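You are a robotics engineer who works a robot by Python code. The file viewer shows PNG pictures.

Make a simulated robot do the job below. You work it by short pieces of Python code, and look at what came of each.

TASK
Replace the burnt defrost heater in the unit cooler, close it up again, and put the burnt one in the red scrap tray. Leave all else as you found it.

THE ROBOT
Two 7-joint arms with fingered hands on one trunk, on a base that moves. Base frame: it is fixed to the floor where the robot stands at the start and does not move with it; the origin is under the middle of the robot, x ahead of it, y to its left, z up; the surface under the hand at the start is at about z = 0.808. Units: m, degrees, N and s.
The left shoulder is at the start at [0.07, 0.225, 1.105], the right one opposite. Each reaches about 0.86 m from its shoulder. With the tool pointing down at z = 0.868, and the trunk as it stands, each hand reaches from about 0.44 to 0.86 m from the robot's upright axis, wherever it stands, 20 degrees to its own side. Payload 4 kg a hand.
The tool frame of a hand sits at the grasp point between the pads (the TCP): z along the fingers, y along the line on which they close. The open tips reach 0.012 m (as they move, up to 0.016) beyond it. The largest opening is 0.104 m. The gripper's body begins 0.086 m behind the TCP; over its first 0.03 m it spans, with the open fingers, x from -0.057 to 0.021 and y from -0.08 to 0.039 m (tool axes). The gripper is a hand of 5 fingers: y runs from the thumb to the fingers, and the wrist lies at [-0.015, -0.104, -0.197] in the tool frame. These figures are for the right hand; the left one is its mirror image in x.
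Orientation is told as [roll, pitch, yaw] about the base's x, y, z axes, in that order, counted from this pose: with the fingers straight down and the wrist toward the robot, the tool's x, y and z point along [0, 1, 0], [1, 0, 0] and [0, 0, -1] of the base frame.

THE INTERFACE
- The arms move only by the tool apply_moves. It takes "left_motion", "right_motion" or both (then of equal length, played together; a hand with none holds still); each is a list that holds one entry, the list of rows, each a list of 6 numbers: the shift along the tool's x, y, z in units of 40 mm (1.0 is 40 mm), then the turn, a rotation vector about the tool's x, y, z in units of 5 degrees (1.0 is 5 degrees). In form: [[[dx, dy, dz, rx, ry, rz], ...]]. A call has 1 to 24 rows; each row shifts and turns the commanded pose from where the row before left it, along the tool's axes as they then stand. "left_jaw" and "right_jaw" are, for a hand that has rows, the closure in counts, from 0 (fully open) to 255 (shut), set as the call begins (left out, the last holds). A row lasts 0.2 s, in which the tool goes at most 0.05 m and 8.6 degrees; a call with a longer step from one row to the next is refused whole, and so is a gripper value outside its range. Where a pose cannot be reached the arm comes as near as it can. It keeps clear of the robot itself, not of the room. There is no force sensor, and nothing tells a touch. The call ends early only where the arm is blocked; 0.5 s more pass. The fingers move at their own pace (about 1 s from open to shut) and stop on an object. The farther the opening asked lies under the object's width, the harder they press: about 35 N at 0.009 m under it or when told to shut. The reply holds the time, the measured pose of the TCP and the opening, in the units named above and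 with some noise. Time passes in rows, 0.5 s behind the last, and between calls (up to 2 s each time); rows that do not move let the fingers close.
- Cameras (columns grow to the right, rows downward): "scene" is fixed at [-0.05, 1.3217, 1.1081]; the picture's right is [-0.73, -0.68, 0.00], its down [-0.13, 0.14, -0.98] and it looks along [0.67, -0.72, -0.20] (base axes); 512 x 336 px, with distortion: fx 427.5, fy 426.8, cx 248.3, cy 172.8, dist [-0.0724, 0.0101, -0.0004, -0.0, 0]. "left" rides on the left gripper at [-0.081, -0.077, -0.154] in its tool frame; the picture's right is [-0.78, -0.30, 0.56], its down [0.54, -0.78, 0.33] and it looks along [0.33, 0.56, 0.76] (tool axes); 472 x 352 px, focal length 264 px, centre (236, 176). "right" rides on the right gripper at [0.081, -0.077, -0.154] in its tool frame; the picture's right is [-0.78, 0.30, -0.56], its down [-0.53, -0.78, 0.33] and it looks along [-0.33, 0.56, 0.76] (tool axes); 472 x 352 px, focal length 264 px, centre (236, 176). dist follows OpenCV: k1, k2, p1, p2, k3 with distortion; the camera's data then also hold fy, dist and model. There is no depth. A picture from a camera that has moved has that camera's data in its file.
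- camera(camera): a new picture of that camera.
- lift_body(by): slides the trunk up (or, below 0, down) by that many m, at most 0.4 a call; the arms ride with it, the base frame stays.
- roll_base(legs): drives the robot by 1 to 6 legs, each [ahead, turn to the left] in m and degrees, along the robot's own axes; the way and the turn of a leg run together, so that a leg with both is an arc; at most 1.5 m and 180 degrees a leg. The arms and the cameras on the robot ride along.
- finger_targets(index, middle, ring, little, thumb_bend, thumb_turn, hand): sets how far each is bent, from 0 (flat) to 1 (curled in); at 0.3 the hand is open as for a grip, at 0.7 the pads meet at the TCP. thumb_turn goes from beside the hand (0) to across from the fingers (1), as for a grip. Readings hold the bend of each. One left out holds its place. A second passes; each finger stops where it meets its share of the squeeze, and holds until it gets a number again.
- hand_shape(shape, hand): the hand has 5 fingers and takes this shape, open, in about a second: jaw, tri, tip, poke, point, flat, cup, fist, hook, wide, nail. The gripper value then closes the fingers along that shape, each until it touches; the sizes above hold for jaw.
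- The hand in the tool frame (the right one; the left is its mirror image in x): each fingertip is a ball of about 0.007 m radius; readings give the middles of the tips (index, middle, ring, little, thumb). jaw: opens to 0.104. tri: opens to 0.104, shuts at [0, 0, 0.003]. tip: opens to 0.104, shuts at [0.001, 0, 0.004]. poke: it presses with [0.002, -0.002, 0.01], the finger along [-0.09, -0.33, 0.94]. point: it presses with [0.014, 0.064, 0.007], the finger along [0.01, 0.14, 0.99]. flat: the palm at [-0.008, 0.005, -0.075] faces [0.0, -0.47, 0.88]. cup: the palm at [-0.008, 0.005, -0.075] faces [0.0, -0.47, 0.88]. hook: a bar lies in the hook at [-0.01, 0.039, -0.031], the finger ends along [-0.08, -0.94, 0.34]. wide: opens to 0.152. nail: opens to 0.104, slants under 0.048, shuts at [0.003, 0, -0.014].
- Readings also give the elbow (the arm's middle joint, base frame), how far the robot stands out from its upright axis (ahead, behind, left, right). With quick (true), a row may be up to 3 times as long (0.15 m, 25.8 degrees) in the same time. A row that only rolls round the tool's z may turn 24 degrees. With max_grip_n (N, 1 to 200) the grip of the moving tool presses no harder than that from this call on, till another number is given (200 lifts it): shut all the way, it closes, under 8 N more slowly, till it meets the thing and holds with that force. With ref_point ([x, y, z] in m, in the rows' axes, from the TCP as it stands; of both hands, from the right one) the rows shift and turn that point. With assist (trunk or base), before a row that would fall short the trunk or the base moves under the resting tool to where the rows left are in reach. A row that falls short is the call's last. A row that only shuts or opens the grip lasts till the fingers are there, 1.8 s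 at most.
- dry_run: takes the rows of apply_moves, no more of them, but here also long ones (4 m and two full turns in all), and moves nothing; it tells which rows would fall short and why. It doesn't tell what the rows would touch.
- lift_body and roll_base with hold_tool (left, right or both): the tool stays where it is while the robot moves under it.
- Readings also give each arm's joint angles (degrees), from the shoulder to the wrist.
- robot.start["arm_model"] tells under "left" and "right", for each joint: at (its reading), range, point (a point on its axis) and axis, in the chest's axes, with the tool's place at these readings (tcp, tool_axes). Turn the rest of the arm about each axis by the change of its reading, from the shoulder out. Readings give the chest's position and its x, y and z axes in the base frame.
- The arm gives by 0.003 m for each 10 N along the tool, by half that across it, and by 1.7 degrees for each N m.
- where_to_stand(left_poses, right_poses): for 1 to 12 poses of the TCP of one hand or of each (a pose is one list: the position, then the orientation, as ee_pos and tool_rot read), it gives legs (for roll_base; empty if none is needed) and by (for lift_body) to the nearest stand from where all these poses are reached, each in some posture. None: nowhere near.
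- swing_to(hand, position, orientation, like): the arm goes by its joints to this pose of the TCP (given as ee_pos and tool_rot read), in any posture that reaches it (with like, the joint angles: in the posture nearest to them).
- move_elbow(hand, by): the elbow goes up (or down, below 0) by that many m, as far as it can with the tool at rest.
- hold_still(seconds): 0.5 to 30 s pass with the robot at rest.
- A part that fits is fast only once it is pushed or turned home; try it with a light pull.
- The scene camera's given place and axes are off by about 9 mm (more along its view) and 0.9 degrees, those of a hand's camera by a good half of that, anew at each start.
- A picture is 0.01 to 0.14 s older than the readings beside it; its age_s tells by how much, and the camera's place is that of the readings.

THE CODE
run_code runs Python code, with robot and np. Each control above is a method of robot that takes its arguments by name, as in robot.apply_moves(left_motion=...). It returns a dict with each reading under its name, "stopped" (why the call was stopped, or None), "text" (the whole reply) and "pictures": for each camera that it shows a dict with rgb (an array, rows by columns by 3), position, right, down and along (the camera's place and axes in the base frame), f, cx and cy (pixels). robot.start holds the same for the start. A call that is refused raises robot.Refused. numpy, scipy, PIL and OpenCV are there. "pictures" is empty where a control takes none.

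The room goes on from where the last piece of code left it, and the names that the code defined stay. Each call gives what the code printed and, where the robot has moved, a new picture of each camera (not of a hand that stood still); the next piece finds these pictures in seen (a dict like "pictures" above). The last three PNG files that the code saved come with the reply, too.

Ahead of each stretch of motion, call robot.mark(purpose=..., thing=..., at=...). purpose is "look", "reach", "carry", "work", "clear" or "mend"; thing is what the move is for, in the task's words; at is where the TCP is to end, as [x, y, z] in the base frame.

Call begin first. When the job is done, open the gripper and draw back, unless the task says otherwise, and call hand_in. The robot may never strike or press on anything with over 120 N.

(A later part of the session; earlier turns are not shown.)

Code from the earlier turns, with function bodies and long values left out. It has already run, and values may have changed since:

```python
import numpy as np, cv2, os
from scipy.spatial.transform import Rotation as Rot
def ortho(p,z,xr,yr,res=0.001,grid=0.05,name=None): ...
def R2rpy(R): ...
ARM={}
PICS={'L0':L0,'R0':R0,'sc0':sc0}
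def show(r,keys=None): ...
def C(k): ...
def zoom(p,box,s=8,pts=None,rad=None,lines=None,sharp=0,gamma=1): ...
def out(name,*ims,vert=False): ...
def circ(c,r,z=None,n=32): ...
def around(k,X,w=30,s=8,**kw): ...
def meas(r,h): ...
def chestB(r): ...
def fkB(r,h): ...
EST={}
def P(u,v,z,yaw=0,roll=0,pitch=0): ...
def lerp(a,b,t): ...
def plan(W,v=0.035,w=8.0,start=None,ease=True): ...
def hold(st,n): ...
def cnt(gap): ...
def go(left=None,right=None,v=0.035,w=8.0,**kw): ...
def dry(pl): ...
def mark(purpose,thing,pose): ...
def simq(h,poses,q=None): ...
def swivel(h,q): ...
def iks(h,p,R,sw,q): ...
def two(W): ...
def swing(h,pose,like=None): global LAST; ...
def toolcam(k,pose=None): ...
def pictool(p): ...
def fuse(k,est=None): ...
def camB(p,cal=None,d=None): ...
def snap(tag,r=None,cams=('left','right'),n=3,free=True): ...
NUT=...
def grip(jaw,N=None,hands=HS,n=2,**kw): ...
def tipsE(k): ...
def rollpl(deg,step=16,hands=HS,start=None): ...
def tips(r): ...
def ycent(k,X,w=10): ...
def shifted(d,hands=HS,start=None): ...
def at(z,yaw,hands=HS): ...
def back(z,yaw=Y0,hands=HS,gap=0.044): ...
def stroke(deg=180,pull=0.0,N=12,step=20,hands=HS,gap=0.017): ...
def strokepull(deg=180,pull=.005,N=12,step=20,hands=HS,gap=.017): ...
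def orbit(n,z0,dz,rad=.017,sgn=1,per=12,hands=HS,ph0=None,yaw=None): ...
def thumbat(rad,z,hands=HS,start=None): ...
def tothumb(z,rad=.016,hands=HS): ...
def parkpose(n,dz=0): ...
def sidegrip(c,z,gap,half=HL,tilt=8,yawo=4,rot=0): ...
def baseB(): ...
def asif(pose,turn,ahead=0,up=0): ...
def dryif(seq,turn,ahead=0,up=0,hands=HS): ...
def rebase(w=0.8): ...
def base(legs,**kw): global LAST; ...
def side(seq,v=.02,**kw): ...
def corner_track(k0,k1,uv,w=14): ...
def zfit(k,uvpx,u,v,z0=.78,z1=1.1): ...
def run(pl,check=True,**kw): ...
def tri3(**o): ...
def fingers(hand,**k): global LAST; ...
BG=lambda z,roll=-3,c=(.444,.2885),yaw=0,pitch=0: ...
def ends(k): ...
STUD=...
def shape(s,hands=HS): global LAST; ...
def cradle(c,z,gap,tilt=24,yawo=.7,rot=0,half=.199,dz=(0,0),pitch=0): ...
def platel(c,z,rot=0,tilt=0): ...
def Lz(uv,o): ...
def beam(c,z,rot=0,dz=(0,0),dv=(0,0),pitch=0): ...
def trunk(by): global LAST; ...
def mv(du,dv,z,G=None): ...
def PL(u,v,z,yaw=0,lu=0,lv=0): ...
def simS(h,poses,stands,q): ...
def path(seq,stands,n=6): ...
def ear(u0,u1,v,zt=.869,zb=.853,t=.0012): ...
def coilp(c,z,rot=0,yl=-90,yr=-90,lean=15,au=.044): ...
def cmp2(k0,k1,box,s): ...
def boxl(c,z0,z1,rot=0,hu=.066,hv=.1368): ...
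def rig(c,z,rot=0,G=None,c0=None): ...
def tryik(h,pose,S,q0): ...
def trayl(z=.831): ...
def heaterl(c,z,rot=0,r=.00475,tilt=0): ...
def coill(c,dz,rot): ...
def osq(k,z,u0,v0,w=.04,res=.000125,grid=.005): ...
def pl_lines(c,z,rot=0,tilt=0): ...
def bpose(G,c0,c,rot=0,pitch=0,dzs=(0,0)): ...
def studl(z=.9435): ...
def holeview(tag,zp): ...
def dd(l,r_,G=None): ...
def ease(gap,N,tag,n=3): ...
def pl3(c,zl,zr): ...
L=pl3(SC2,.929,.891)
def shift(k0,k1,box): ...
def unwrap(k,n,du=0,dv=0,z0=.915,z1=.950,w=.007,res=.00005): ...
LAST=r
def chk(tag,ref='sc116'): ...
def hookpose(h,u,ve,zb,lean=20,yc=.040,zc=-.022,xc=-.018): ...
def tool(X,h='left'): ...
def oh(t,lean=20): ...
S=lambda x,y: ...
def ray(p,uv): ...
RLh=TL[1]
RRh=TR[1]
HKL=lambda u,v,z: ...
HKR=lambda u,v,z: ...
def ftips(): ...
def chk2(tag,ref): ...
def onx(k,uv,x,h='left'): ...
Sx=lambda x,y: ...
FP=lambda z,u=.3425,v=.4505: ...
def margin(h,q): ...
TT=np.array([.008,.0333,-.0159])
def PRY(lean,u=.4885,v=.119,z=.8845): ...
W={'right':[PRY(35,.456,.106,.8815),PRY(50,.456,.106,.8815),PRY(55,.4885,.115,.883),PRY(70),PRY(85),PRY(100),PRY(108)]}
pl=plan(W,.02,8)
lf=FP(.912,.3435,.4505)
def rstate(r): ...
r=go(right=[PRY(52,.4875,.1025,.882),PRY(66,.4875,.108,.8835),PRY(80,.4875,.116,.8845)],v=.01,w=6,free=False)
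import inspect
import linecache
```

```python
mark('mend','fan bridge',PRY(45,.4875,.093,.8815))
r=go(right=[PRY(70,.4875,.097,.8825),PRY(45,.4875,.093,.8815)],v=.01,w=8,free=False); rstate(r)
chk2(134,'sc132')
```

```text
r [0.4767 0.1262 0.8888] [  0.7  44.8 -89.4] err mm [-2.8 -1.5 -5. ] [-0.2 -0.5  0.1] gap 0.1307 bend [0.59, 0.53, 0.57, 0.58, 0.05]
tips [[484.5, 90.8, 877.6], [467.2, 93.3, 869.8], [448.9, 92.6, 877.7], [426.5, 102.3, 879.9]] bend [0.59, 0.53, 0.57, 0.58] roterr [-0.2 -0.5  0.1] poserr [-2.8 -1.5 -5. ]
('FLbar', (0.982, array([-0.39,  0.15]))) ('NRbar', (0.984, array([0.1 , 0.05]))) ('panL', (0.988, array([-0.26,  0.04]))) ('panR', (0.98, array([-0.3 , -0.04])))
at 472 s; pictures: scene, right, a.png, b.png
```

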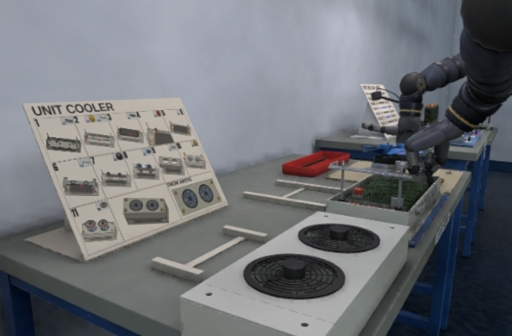

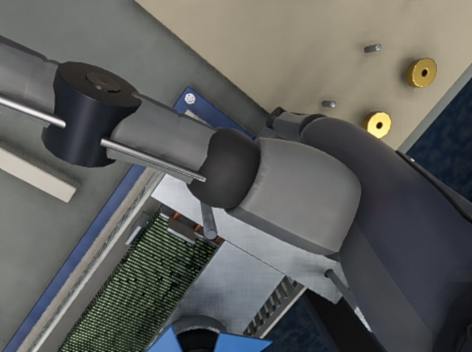

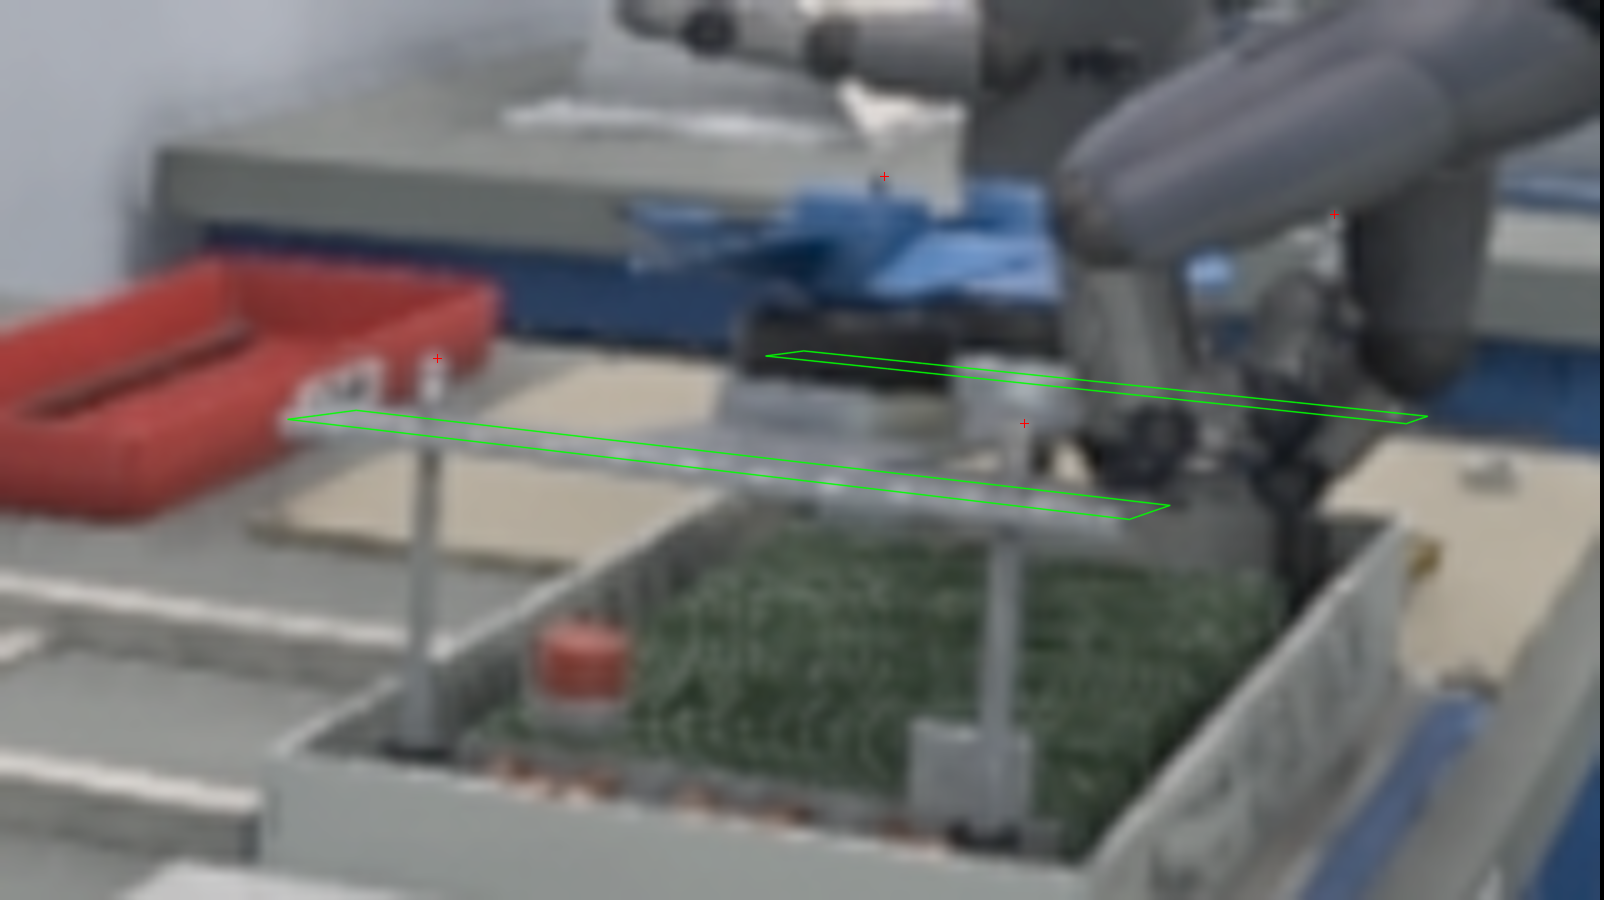

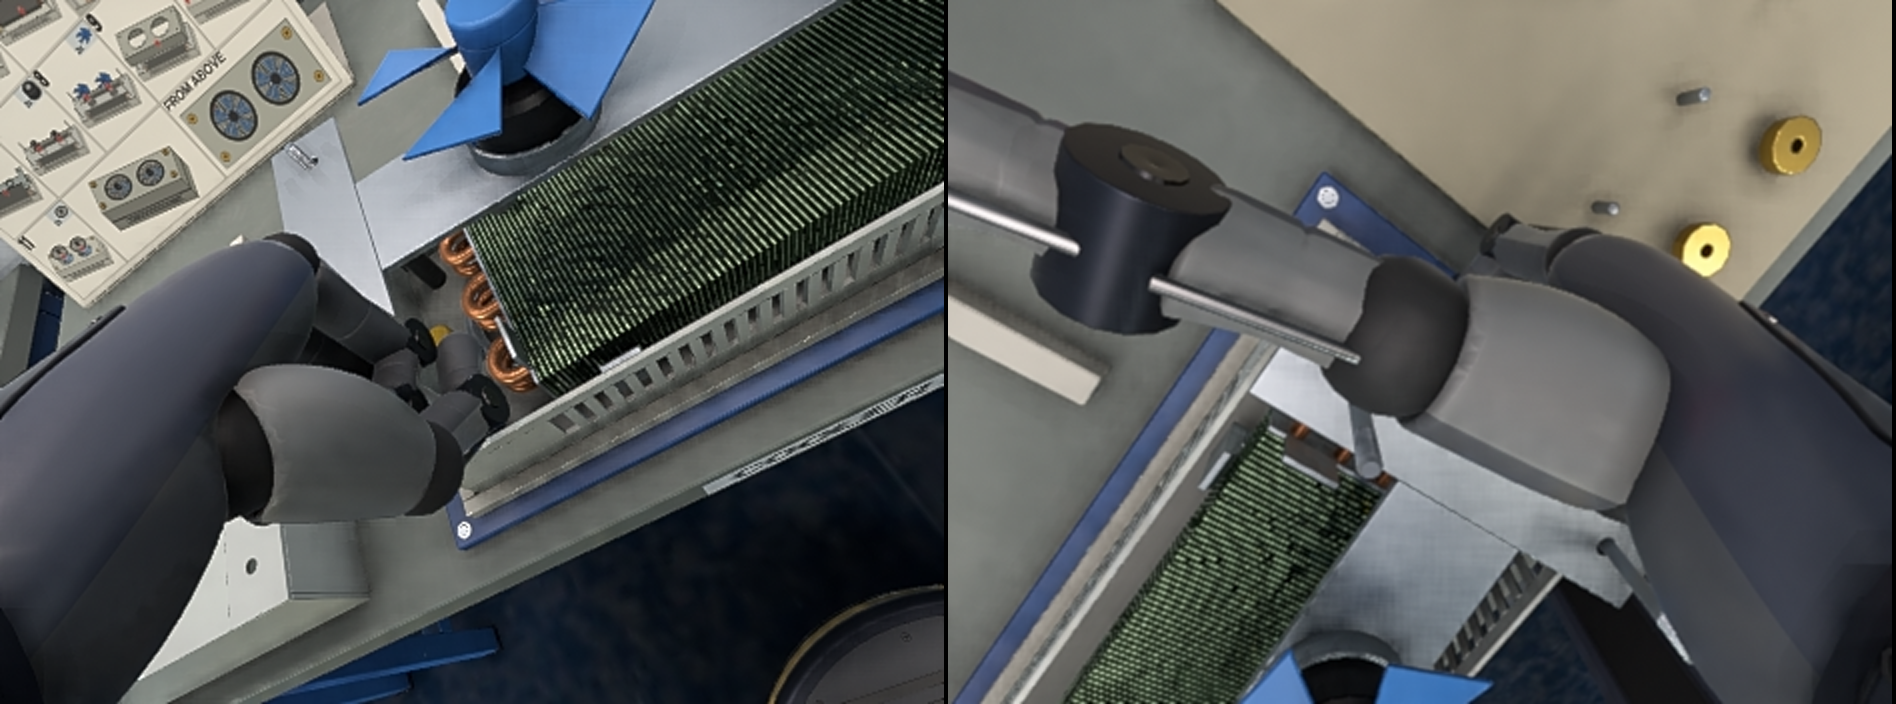

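```python
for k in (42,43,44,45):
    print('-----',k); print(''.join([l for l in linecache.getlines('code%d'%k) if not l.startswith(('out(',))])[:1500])
for k in ('L24','L25','L28','L29','L30','L31','R57','R58','L58','R115','R120','L134'):
    if k in PICS:
        r_=PICS[k]['r']; c,Rch=chestB(r_); h='left' if k[0]=='L' else 'right'; m=meas(r_,h)
        print(k,np.round(c,3),np.round(np.degrees(np.arctan2(Rch[1,0],Rch[0,0])),1),np.round(m[0],4),np.round(R2rpy(m[1])),r_[h+'_joint angles'],r_[h+'_shape'])
print(ARM['left']['lim'].tolist(),ARM['right']['lim'].tolist())
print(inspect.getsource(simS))
```

```text
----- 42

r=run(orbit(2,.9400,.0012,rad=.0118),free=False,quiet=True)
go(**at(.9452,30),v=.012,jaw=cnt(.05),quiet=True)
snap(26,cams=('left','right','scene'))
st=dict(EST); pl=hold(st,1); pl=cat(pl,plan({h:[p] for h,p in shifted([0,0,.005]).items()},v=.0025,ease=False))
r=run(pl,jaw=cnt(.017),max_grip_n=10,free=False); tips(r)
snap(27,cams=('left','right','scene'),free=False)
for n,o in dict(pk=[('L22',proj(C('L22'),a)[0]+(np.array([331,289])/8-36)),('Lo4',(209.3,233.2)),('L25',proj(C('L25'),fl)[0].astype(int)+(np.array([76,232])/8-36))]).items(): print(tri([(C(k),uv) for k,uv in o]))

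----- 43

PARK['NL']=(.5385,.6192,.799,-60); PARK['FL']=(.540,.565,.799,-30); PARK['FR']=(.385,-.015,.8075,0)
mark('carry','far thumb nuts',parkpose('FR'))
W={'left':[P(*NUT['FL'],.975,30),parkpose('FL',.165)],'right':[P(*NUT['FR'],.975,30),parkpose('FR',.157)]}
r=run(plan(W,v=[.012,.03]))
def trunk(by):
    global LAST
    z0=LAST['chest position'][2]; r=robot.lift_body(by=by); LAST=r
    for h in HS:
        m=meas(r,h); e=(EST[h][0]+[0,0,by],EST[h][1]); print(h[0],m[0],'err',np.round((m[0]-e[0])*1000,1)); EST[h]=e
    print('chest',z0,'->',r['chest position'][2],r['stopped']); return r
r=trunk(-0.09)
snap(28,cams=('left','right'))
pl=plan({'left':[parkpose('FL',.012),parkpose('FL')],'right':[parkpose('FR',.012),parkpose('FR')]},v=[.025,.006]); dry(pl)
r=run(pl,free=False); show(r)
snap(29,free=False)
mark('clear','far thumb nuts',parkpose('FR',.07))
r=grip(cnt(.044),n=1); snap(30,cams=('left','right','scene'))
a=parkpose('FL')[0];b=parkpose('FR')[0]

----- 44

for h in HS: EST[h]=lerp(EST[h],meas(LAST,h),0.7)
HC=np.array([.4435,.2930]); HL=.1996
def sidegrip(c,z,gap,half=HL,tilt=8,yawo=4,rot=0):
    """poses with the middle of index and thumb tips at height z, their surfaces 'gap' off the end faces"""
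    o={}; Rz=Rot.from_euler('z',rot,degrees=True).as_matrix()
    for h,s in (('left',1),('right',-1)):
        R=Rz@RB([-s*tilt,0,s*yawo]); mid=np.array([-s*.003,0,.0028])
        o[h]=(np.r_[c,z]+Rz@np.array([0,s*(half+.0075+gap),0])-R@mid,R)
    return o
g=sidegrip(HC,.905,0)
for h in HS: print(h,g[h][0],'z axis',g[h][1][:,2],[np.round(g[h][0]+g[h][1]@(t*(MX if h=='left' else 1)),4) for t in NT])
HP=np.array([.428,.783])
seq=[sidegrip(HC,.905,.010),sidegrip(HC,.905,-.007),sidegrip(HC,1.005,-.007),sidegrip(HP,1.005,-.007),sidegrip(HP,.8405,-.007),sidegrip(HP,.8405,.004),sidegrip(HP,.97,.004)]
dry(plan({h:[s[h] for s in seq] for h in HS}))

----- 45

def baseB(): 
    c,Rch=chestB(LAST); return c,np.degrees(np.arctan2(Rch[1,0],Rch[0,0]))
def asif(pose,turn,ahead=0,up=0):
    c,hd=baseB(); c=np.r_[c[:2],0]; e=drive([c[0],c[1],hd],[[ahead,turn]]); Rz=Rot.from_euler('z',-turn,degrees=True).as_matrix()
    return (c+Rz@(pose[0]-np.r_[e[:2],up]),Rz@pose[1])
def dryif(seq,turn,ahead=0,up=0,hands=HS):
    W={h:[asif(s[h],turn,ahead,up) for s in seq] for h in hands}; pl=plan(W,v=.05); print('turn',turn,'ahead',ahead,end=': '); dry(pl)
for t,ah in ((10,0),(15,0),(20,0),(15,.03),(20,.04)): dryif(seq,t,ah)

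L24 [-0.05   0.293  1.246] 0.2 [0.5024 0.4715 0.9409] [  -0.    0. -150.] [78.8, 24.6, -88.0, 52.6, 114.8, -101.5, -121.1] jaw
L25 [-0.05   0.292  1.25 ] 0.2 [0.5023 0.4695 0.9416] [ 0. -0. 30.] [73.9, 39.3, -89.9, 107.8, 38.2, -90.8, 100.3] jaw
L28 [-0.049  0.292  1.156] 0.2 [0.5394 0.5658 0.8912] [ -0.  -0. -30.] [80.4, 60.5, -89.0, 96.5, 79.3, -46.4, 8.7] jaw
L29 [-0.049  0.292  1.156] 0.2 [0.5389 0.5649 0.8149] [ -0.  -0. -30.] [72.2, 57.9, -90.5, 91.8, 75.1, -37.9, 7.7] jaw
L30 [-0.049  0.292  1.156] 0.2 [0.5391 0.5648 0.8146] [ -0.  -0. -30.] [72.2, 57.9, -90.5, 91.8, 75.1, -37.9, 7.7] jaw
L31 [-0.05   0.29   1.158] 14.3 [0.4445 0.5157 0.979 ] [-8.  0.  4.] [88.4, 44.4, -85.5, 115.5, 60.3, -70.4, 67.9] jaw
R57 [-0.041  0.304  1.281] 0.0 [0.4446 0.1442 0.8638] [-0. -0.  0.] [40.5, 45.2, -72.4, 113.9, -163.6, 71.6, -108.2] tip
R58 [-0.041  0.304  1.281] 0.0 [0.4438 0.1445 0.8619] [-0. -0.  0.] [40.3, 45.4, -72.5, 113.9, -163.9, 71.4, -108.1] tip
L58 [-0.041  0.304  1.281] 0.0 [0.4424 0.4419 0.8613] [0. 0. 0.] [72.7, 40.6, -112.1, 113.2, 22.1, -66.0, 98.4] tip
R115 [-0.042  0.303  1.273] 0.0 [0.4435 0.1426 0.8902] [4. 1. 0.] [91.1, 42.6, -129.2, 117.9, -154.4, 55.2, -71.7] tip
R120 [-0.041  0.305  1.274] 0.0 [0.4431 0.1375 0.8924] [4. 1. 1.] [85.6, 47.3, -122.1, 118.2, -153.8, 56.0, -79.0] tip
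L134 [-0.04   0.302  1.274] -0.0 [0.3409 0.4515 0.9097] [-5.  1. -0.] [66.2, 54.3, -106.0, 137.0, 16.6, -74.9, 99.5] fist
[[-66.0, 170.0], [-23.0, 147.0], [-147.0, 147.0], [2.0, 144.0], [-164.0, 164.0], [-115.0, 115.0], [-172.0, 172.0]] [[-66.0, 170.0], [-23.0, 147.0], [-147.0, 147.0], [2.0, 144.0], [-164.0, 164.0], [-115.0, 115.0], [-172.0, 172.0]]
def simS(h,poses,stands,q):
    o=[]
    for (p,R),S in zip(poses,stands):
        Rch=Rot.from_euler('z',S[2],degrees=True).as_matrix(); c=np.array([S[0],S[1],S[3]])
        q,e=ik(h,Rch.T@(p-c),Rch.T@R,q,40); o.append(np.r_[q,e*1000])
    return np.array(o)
at 472 s; pictures: none, as the robot has not moved
```

```python
np.set_printoptions(suppress=True,linewidth=200)
NFL=np.array([.540,.5656])
WL=[FP(.955,.350,.458),P(.43,.53,.99,-35),P(*NFL,.93,-80),P(*NFL,.8125,-80),P(*NFL,.97,-70),P(*NUT['FL'],.975,-10),P(*NUT['FL'],.946,-10),P(*NUT['FL'],.945,-80),P(*NUT['FL'],.945,90)]
pl=plan({'left':WL},.04,12); q=simq('left',pl['left']); print(np.round(q[::3]))
bR=beam(np.array([.4438,.293]),.892)['right']
WR=[PRY(40,.4875,.066,.878),PRY(25,.47,.06,.94),(np.array([.45,.12,.99]),lerp(PRY(25),bR,.55)[1]),(bR[0]+[0,0,.08],bR[1]),bR]
pl=plan({'right':WR},.04,8); q=simq('right',pl['right']); print(np.round(q[::2])); dry(pl)
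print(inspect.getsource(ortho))
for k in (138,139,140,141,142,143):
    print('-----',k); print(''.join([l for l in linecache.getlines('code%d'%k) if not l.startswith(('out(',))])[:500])
out('a.png',*[cv2.resize(PICS[k]['rgb'],None,fx=2,fy=2,interpolation=cv2.INTER_CUBIC) for k in ('L30','L123')])
out('b.png',*[cv2.resize(PICS[k]['rgb'],None,fx=2,fy=2,interpolation=cv2.INTER_CUBIC) for k in ('L115','R120')])
```

```text
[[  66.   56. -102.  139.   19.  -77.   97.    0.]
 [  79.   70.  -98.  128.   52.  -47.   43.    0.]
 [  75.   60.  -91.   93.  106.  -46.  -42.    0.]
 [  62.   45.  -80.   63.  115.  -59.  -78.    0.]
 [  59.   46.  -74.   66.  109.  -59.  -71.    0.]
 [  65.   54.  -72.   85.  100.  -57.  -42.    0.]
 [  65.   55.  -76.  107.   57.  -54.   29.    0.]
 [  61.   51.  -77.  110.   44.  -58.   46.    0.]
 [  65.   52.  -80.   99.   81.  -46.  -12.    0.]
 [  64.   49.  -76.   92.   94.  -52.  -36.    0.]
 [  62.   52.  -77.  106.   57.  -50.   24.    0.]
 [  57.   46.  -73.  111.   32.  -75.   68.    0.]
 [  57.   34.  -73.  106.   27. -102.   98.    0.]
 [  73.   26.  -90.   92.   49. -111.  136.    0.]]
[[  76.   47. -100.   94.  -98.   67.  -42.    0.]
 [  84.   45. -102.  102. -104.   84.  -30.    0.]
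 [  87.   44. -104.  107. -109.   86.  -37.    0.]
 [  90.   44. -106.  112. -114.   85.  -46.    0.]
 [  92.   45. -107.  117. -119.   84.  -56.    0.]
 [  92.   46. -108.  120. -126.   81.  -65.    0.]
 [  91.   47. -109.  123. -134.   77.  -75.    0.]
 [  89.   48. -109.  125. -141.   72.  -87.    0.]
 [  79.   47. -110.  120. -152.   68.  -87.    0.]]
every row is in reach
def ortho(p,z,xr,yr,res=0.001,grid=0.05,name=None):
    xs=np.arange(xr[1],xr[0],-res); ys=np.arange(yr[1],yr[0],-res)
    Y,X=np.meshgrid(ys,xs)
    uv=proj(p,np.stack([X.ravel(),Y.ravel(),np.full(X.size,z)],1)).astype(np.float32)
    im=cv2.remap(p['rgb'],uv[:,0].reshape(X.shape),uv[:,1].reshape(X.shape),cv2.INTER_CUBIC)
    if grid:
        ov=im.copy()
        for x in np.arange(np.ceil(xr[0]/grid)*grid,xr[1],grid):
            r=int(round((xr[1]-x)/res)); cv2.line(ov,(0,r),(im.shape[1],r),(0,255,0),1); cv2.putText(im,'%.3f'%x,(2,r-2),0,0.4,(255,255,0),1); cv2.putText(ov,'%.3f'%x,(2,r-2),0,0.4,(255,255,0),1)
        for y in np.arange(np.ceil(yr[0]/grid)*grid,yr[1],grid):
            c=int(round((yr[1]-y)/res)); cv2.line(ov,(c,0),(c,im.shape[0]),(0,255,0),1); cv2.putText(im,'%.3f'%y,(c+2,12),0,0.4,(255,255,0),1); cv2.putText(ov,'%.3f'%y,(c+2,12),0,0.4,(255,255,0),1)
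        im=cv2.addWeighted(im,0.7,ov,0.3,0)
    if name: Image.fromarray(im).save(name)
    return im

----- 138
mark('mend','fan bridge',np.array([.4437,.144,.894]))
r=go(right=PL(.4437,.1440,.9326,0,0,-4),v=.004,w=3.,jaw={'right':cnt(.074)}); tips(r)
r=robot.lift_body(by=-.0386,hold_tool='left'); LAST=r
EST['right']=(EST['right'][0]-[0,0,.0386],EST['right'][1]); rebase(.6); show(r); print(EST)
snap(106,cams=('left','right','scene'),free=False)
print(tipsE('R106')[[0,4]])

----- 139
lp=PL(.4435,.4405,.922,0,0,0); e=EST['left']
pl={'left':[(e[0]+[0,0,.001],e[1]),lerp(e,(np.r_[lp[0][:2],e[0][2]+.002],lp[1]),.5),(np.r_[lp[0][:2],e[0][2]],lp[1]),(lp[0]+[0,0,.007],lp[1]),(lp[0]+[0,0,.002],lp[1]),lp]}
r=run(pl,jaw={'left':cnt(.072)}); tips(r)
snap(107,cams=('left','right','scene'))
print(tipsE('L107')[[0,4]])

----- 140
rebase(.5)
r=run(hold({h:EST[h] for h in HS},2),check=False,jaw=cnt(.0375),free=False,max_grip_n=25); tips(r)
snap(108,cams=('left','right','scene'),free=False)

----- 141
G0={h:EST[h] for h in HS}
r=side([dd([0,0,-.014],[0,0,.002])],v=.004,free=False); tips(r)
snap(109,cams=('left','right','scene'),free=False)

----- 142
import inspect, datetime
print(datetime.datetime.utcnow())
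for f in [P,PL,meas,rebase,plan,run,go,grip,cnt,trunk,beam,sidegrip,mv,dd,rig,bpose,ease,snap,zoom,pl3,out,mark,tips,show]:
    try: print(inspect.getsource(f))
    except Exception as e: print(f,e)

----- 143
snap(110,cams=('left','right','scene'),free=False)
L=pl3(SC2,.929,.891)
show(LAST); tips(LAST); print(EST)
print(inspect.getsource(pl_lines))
at 472 s; pictures: scene, a.png, b.png
```

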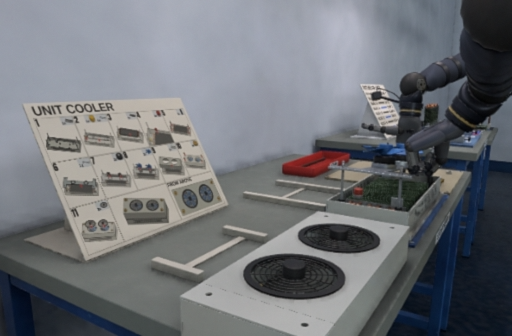

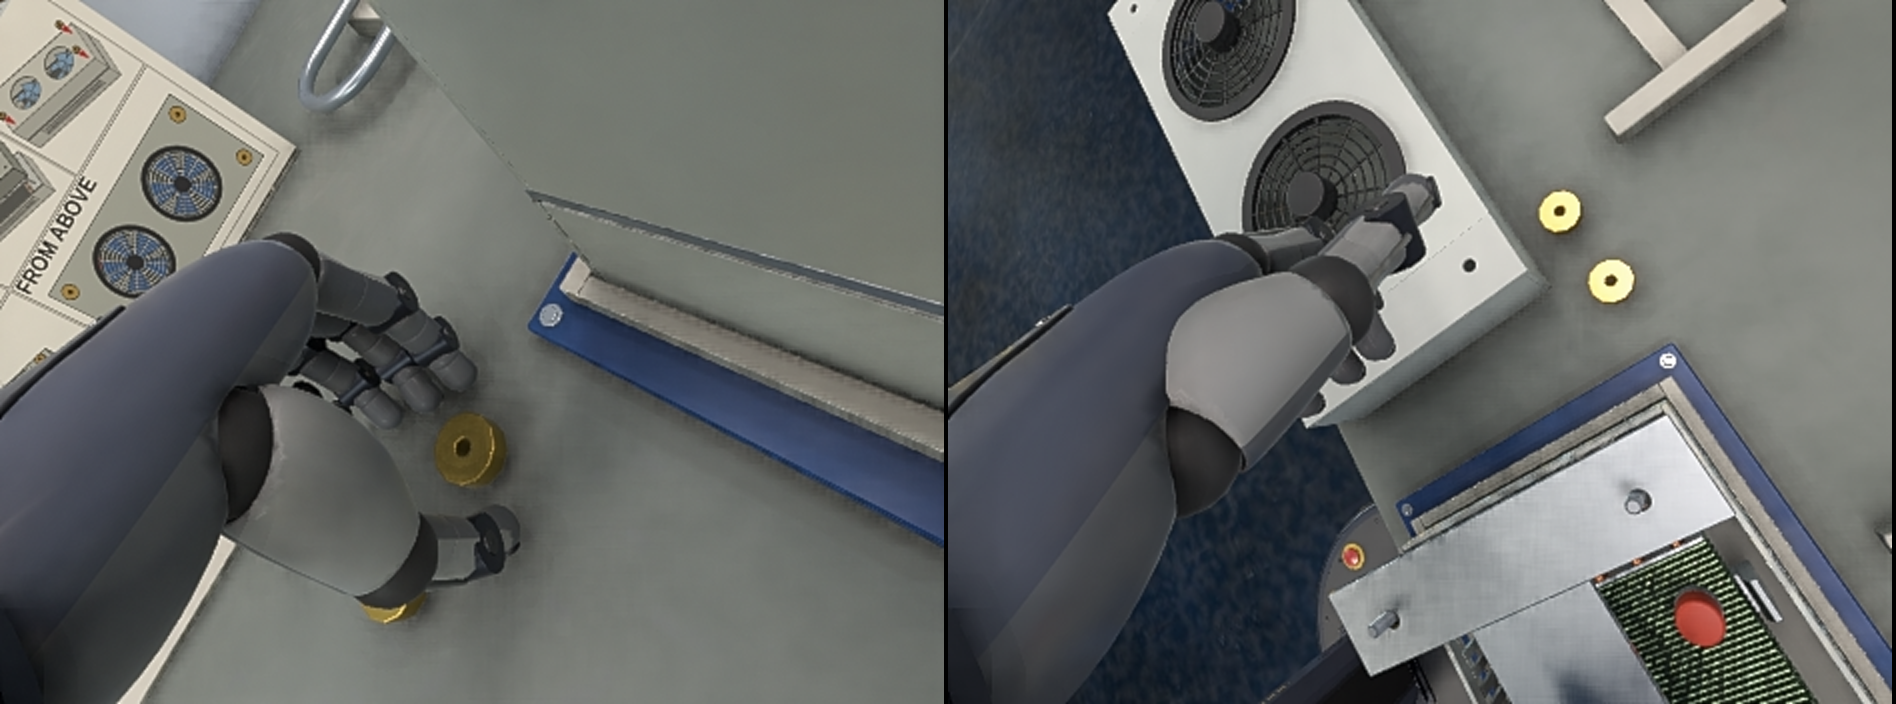

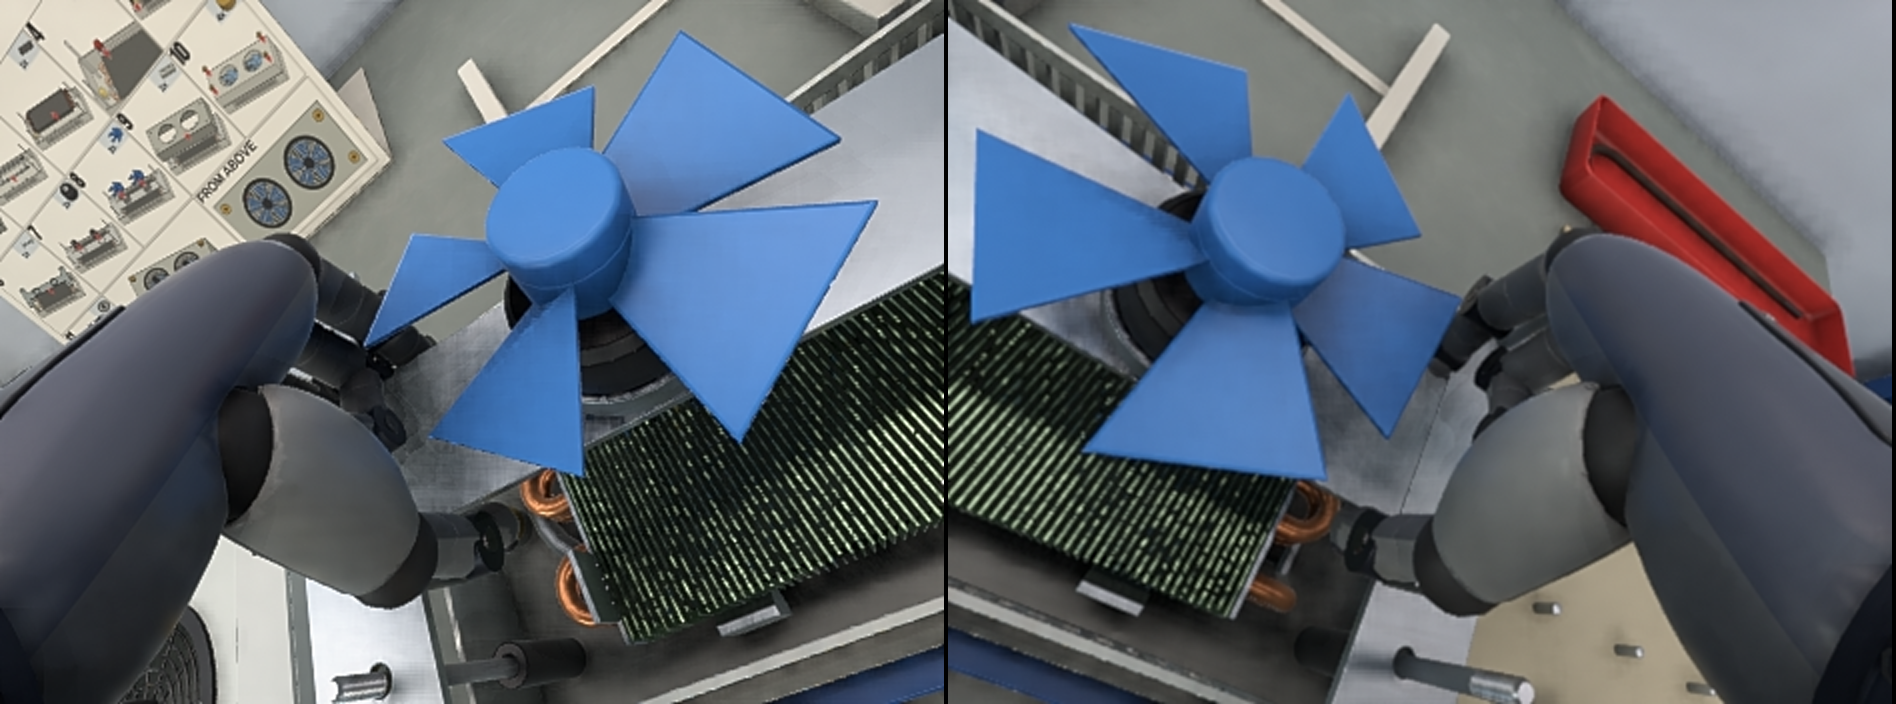

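```python
RBm=lambda z,v=.1435,u=.4438:PL(u,v,z,0,0,-4)
EST['right']=lerp(EST['right'],meas(LAST,'right'),.8)
mark('mend','thumb nut, to draw the jammed fan bridge down',P(*NFL,.965,-85))
lf=FP(.918,.3435,.4505)
WL=[lf,FP(.958,.350,.460),P(.43,.53,.995,-38),P(*NFL,.967,-85)]
WR=[PRY(42,.4845,.066,.875),PRY(28,.472,.060,.935),(np.array([.452,.115,.99]),lerp(PRY(25),RBm(0),.5)[1]),RBm(.98)]
pl=plan({'left':WL,'right':WR},[.012,.025,.035,.035],8.3); print(len(pl['left'])); dry(pl)
r=run(pl); show(r)
shape('jaw',('left',)); shape('tip',('right',))
snap(135,cams=('left','right','scene'),n=4)
out('a.png',zoom(C('sc135'),(300,125,460,215),10,gamma=.7,lines=L[:2],pts=[[*STUD[n],.9437] for n in STUD]))
out('b.png',zoom(C('L135'),(0,0,472,352),2,pts=[[*NFL,.812],[.5385,.6195,.812],[*STUD['FL'],.944]]),zoom(C('R135'),(0,0,472,352),2,pts=[[*STUD[n],.944] for n in ('FR','NR')]))
```

```text
17
every row is in reach
l [0.5381 0.5673 0.9618] [ -0.6  -0.3 -85.3] err mm [-1.9  1.7 -5.2] [-0.3  0.6 -0.3] gap 0.0962 bend [1.0, 1.0, 1.0, 1.0, 0.86]
   off by [-0.0019  0.0017 -0.0052]
r [0.4455 0.1472 0.9836] [ 3.7  0.3 -0.2] err mm [1.7 3.7 3.6] [-0.3  0.3 -0.2] gap 0.1308 bend [0.59, 0.53, 0.57, 0.66, 0.05]
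   off by [0.0017 0.0037 0.0036]
stopped: None t 476.4
left [0.4211 0.6588 0.9618] [-0.6, -0.3, -74.4] gap 0.0962 bend [1.0, 1.0, 1.0, 1.0, 0.86, 0.84] q [77.8, 48.3, -92.5, 68.6, 124.3, -64.1, -77.4]
right [0.4096 0.2288 0.9836] [3.7, 0.3, 10.7] gap 0.1308 bend [0.59, 0.53, 0.57, 0.66, 0.05, 0.0] q [93.2, 49.4, -115.1, 125.0, -141.3, 64.0, -85.4]
base [-0.0978, 0.2899, 10.9] chest [-0.0956, 0.2902, 1.2844]
left [0.33, 0.32, 0.37, 0.42, 0.34, 0.96] [[-6.0, 54.5, 4.4], [10.9, 55.8, 4.2], [27.3, 49.8, 1.9], [42.9, 47.3, -14.2], [-2.8, -56.6, 3.3]]
right [0.31, 0.91, 0.92, 0.94, 0.28, 0.93] [[-0.3, 56.2, 2.8], [-8.7, -2.7, -43.5], [-25.2, -5.4, -51.5], [-36.6, -9.6, -57.8], [5.1, -61.3, 1.4]]
at 479 s; pictures: scene, right, left, a.png, b.png
```

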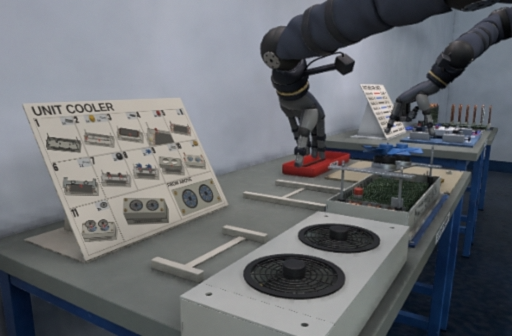

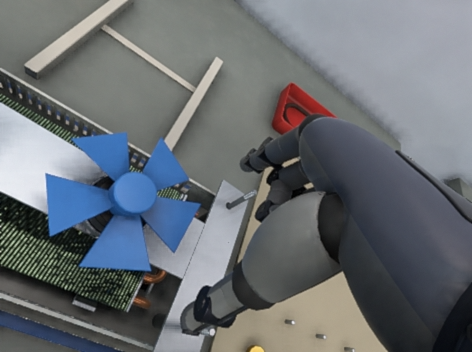

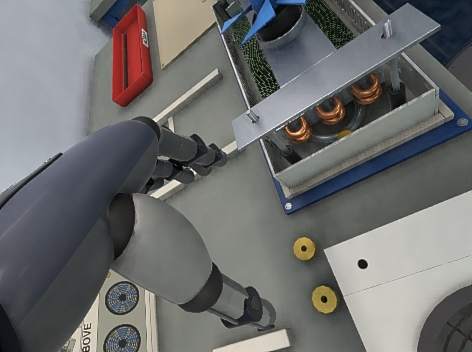

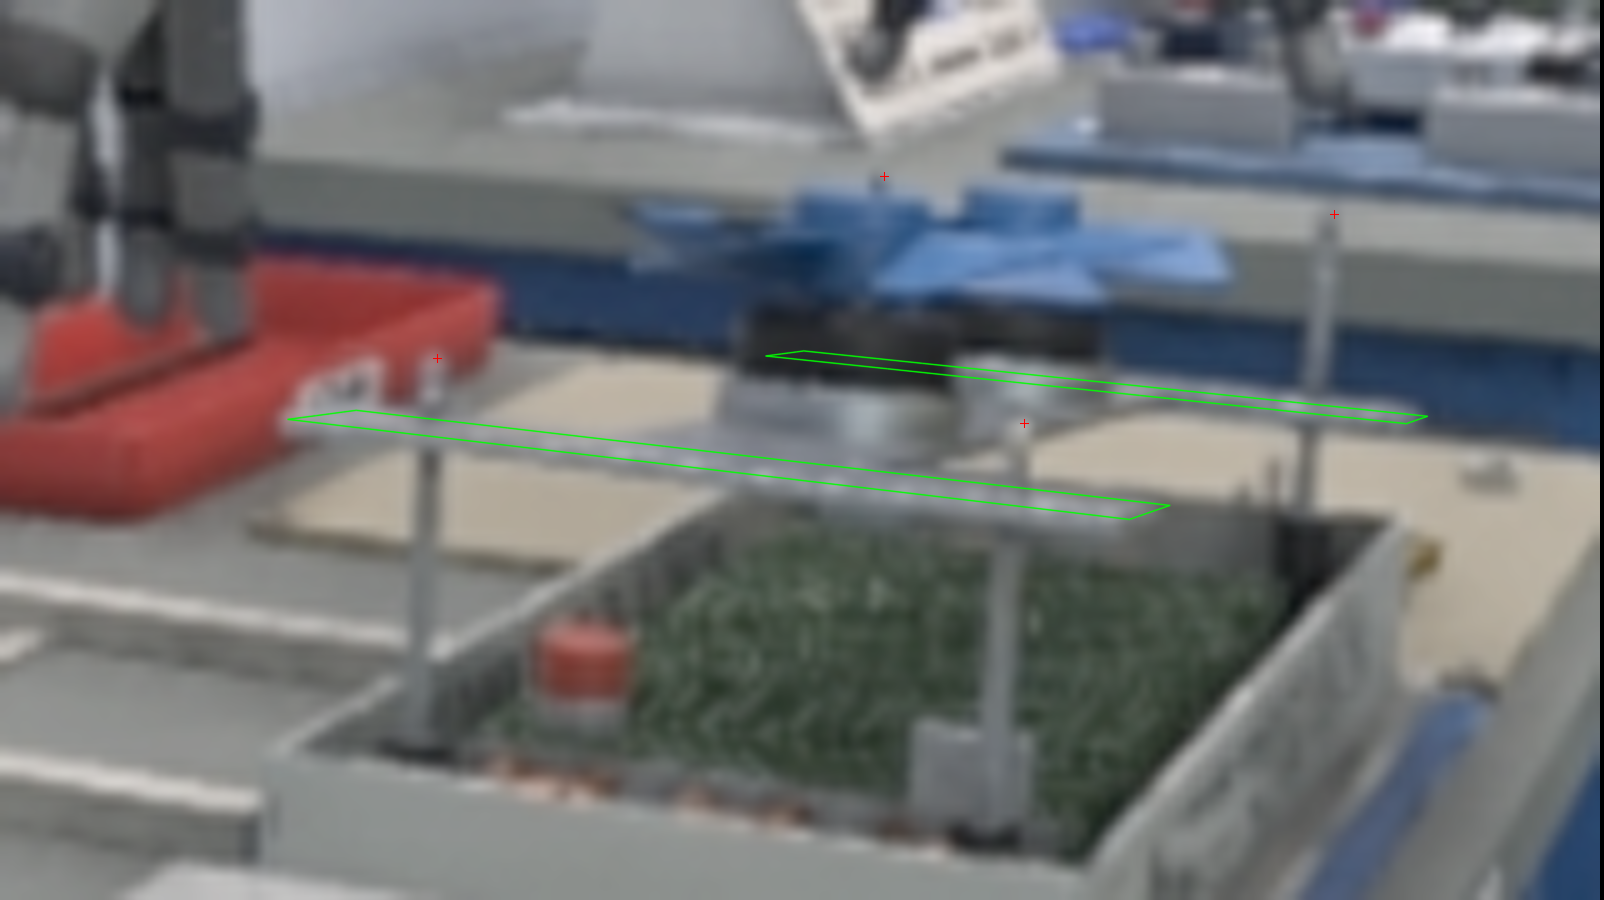

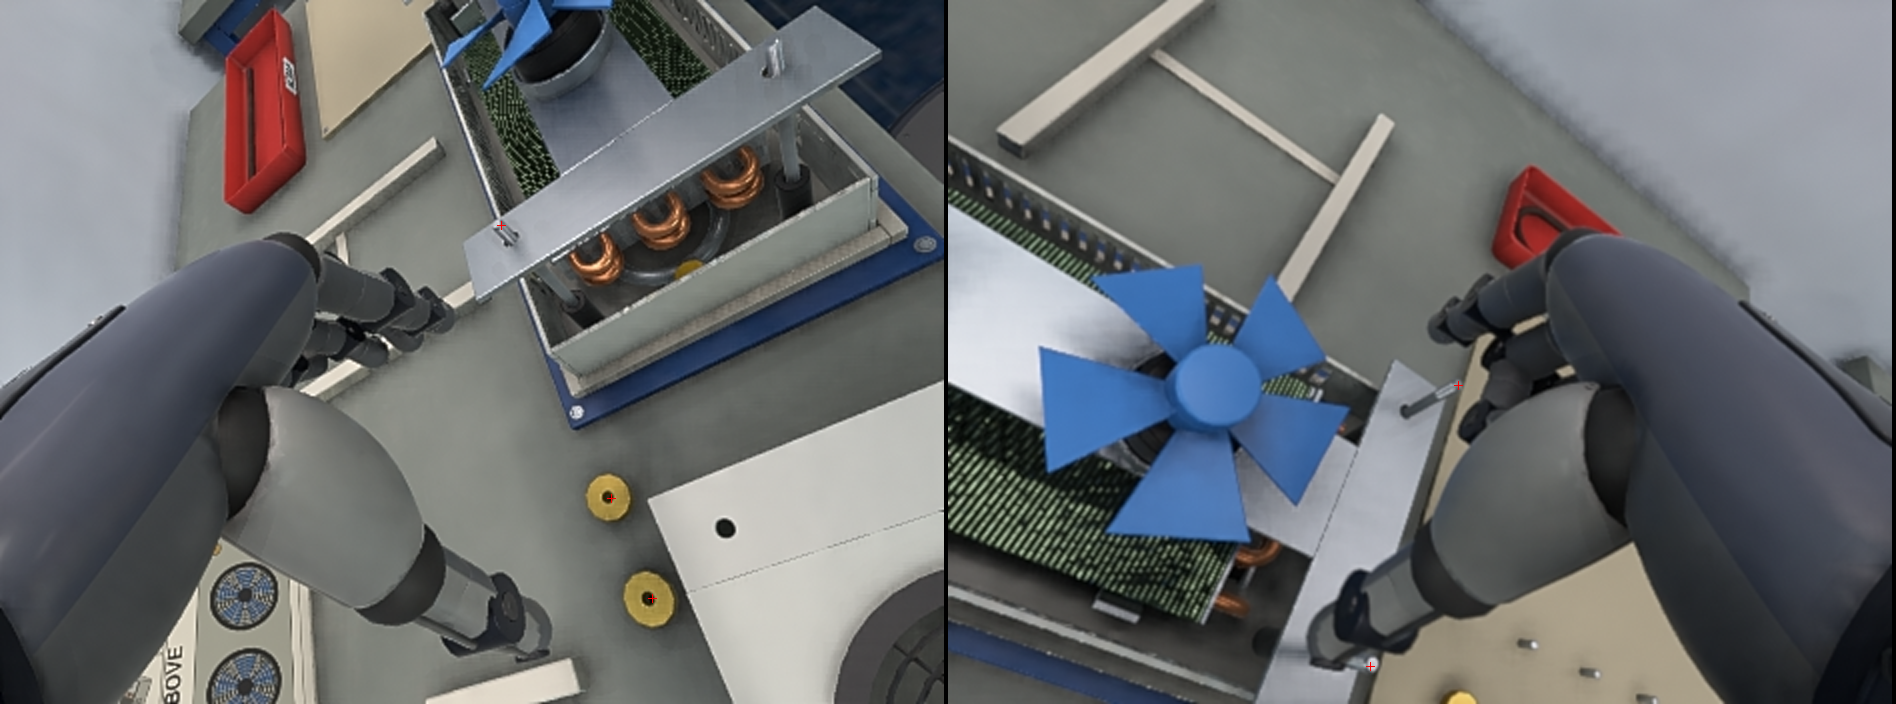

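```python
rs=[robot.camera(camera='left') for _ in range(3)]
print([k for k in rs[0]][:8]); print([r_.get('left_ee_pos') for r_ in rs]); print([r_['pictures']['left']['position'] for r_ in rs])
print(meas(LAST,'left')[0],fkB(LAST,'left')[0],EST['left'][0]); print(meas(LAST,'right')[0],fkB(LAST,'right')[0],EST['right'][0])
```

```text
['stopped', 'text', 'taken', 'pictures']
[None, None, None]
[array([0.3228, 0.7129, 1.1161]), array([0.3228, 0.7129, 1.1161]), array([0.3228, 0.7129, 1.1161])]
[0.5382 0.5674 0.9621] [0.5395 0.5672 0.962 ] [0.54   0.5656 0.967 ]
[0.4455 0.1473 0.9834] [0.4464 0.1452 0.9843] [0.4438 0.1435 0.98  ]
at 481 s; pictures: none, as the robot has not moved
```

```python
for k,h in (('L135','left'),('R135','right')):
    fuse(k,None); EST[h]=PICS[k]['est']; print(EST[h][0],R2rpy(EST[h][1]))
def nutl(c,z,r=.013): return [circ([c[0],c[1],z],r,n=30),circ([c[0],c[1],z],.003,n=16)]
def studc(c,z0=.93,z1=.9443): return [circ([c[0],c[1],z1],.0025,n=16),circ([c[0],c[1],z0],.0025,n=16)]
out('a.png',around('L135',[*NFL,.812],24,16,lines=nutl(NFL,.812)),around('L135',[*STUD['FL'],.937],24,16,lines=studc(STUD['FL'])))
out('b.png',osq(C('L135'),.812,NFL) if False else ortho(C('L135'),.812,(.50,.58),(.53,.65),res=.0001,grid=.01))
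```

```text
[0.5382 0.5676 0.9618] [ -0.6798  -0.1893 -85.2029]
[0.4462 0.146  0.9835] [ 3.7012  0.3001 -0.3417]
at 481 s; pictures: a.png, b.png
```

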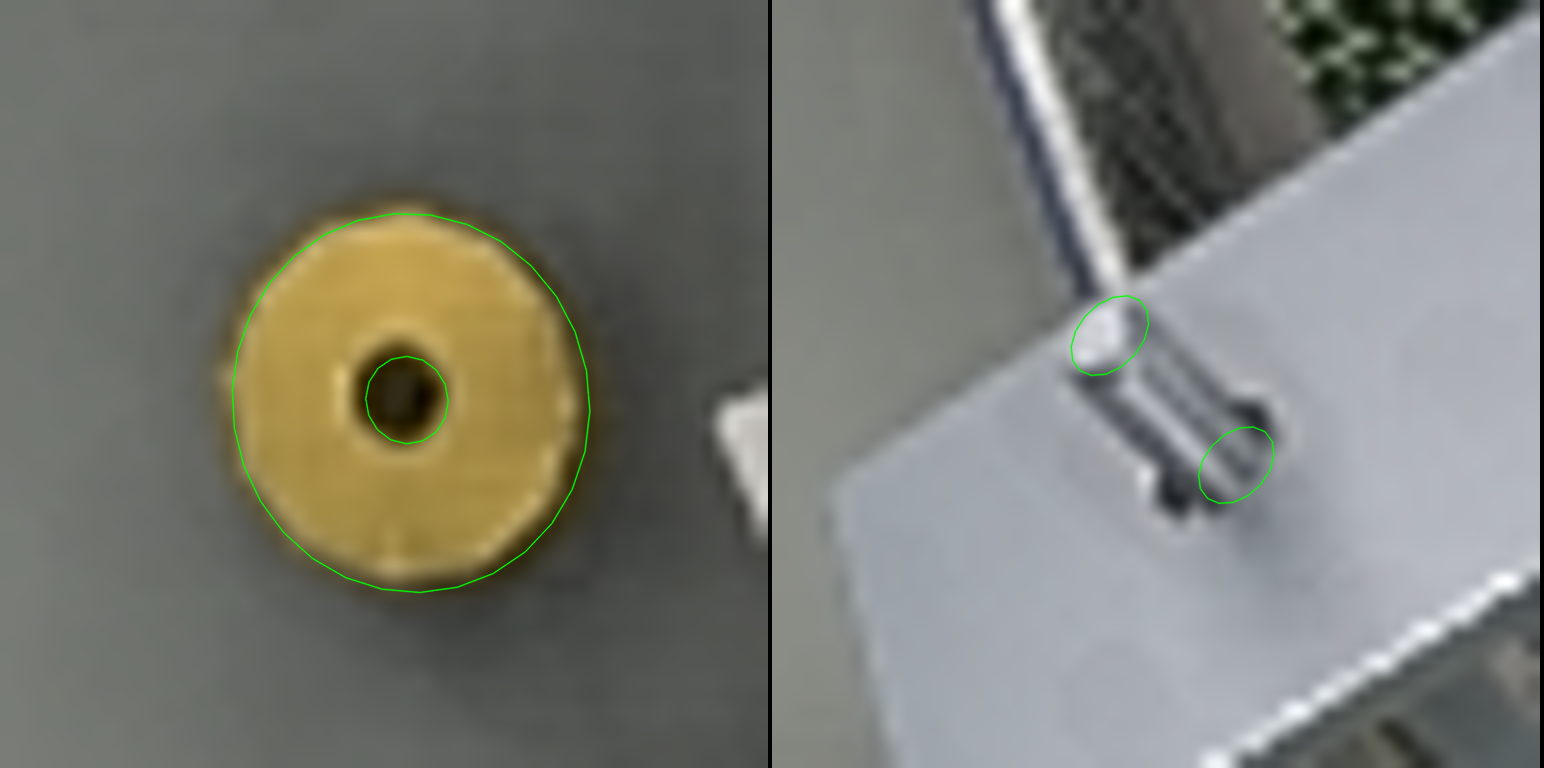

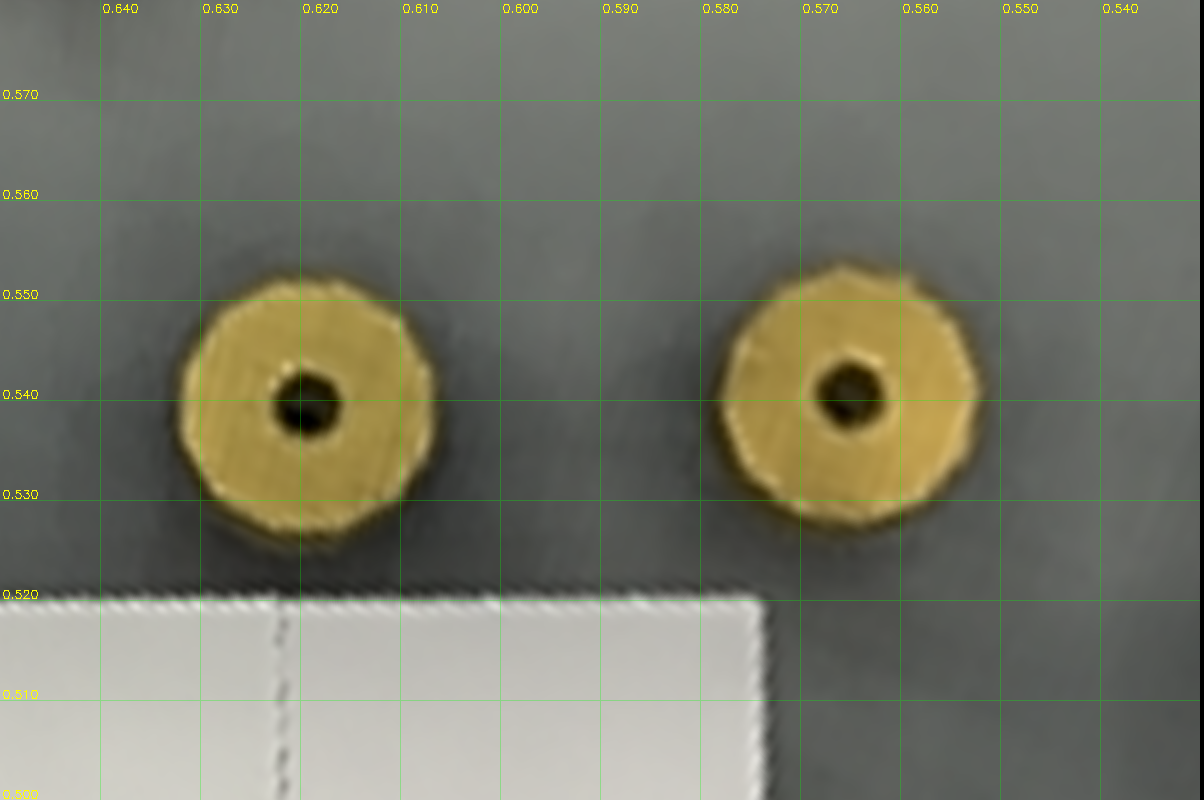

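```python
NFL=np.array([.5400,.5650])
mark('mend','thumb nut, to draw the jammed fan bridge down',P(*NFL,.8135,-85))
r=go(left=[P(.543,.565,.90,-85),P(.5405,.565,.83,-85),P(*NFL,.8138,-85)],right=[RBm(.95,.143),RBm(.905,.1432),RBm(.8915,.1435)],v=[.025,.025,.009],jaw={'left':cnt(.040),'right':cnt(.074)}); show(r); tips(r)
snap(136,cams=('left','right','scene'),n=4)
out('a.png',around('L136',[*NFL,.812],50,9,lines=nutl(NFL,.812),gamma=.8),zoom(C('R136'),(180,130,340,290),5.625,gamma=.7))
```

```text
l [0.5402 0.5642 0.8132] [ -0.4   0.  -84.7] err mm [ 0.2 -0.8 -0.6] [-0.   0.4  0.3] gap 0.0394 bend [0.55, 0.54, 0.55, 0.55, 0.55]
r [0.443  0.1447 0.8913] [ 4.  -0.1 -0.1] err mm [-0.8  1.2 -0.2] [-0.  -0.1 -0.1] gap 0.0714 bend [0.42, 0.93, 0.95, 0.96, 0.43]
stopped: None t 483.2
left [0.4238 0.6562 0.8132] [-0.4, 0.0, -73.8] gap 0.0394 bend [0.55, 0.54, 0.55, 0.55, 0.55, 1.0] q [62.5, 37.5, -89.2, 49.4, 125.6, -58.6, -92.3]
right [0.4076 0.2259 0.8913] [4.0, -0.1, 10.8] gap 0.0714 bend [0.42, 0.93, 0.95, 0.96, 0.43, 1.0] q [81.2, 46.9, -117.4, 118.1, -155.4, 59.4, -79.7]
base [-0.0978, 0.2899, 10.9] chest [-0.0973, 0.2908, 1.2759]
   l tips mm [[-6.3, 26.5, 3.7], [10.9, 27.3, 4.4], [0.1, -28.1, 3.3]]
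   r tips mm [[-0.2, 44.0, 3.7], [-8.7, -3.7, -46.3], [0.1, -45.4, 3.2]]
at 483 s; pictures: scene, right, left, a.png
```

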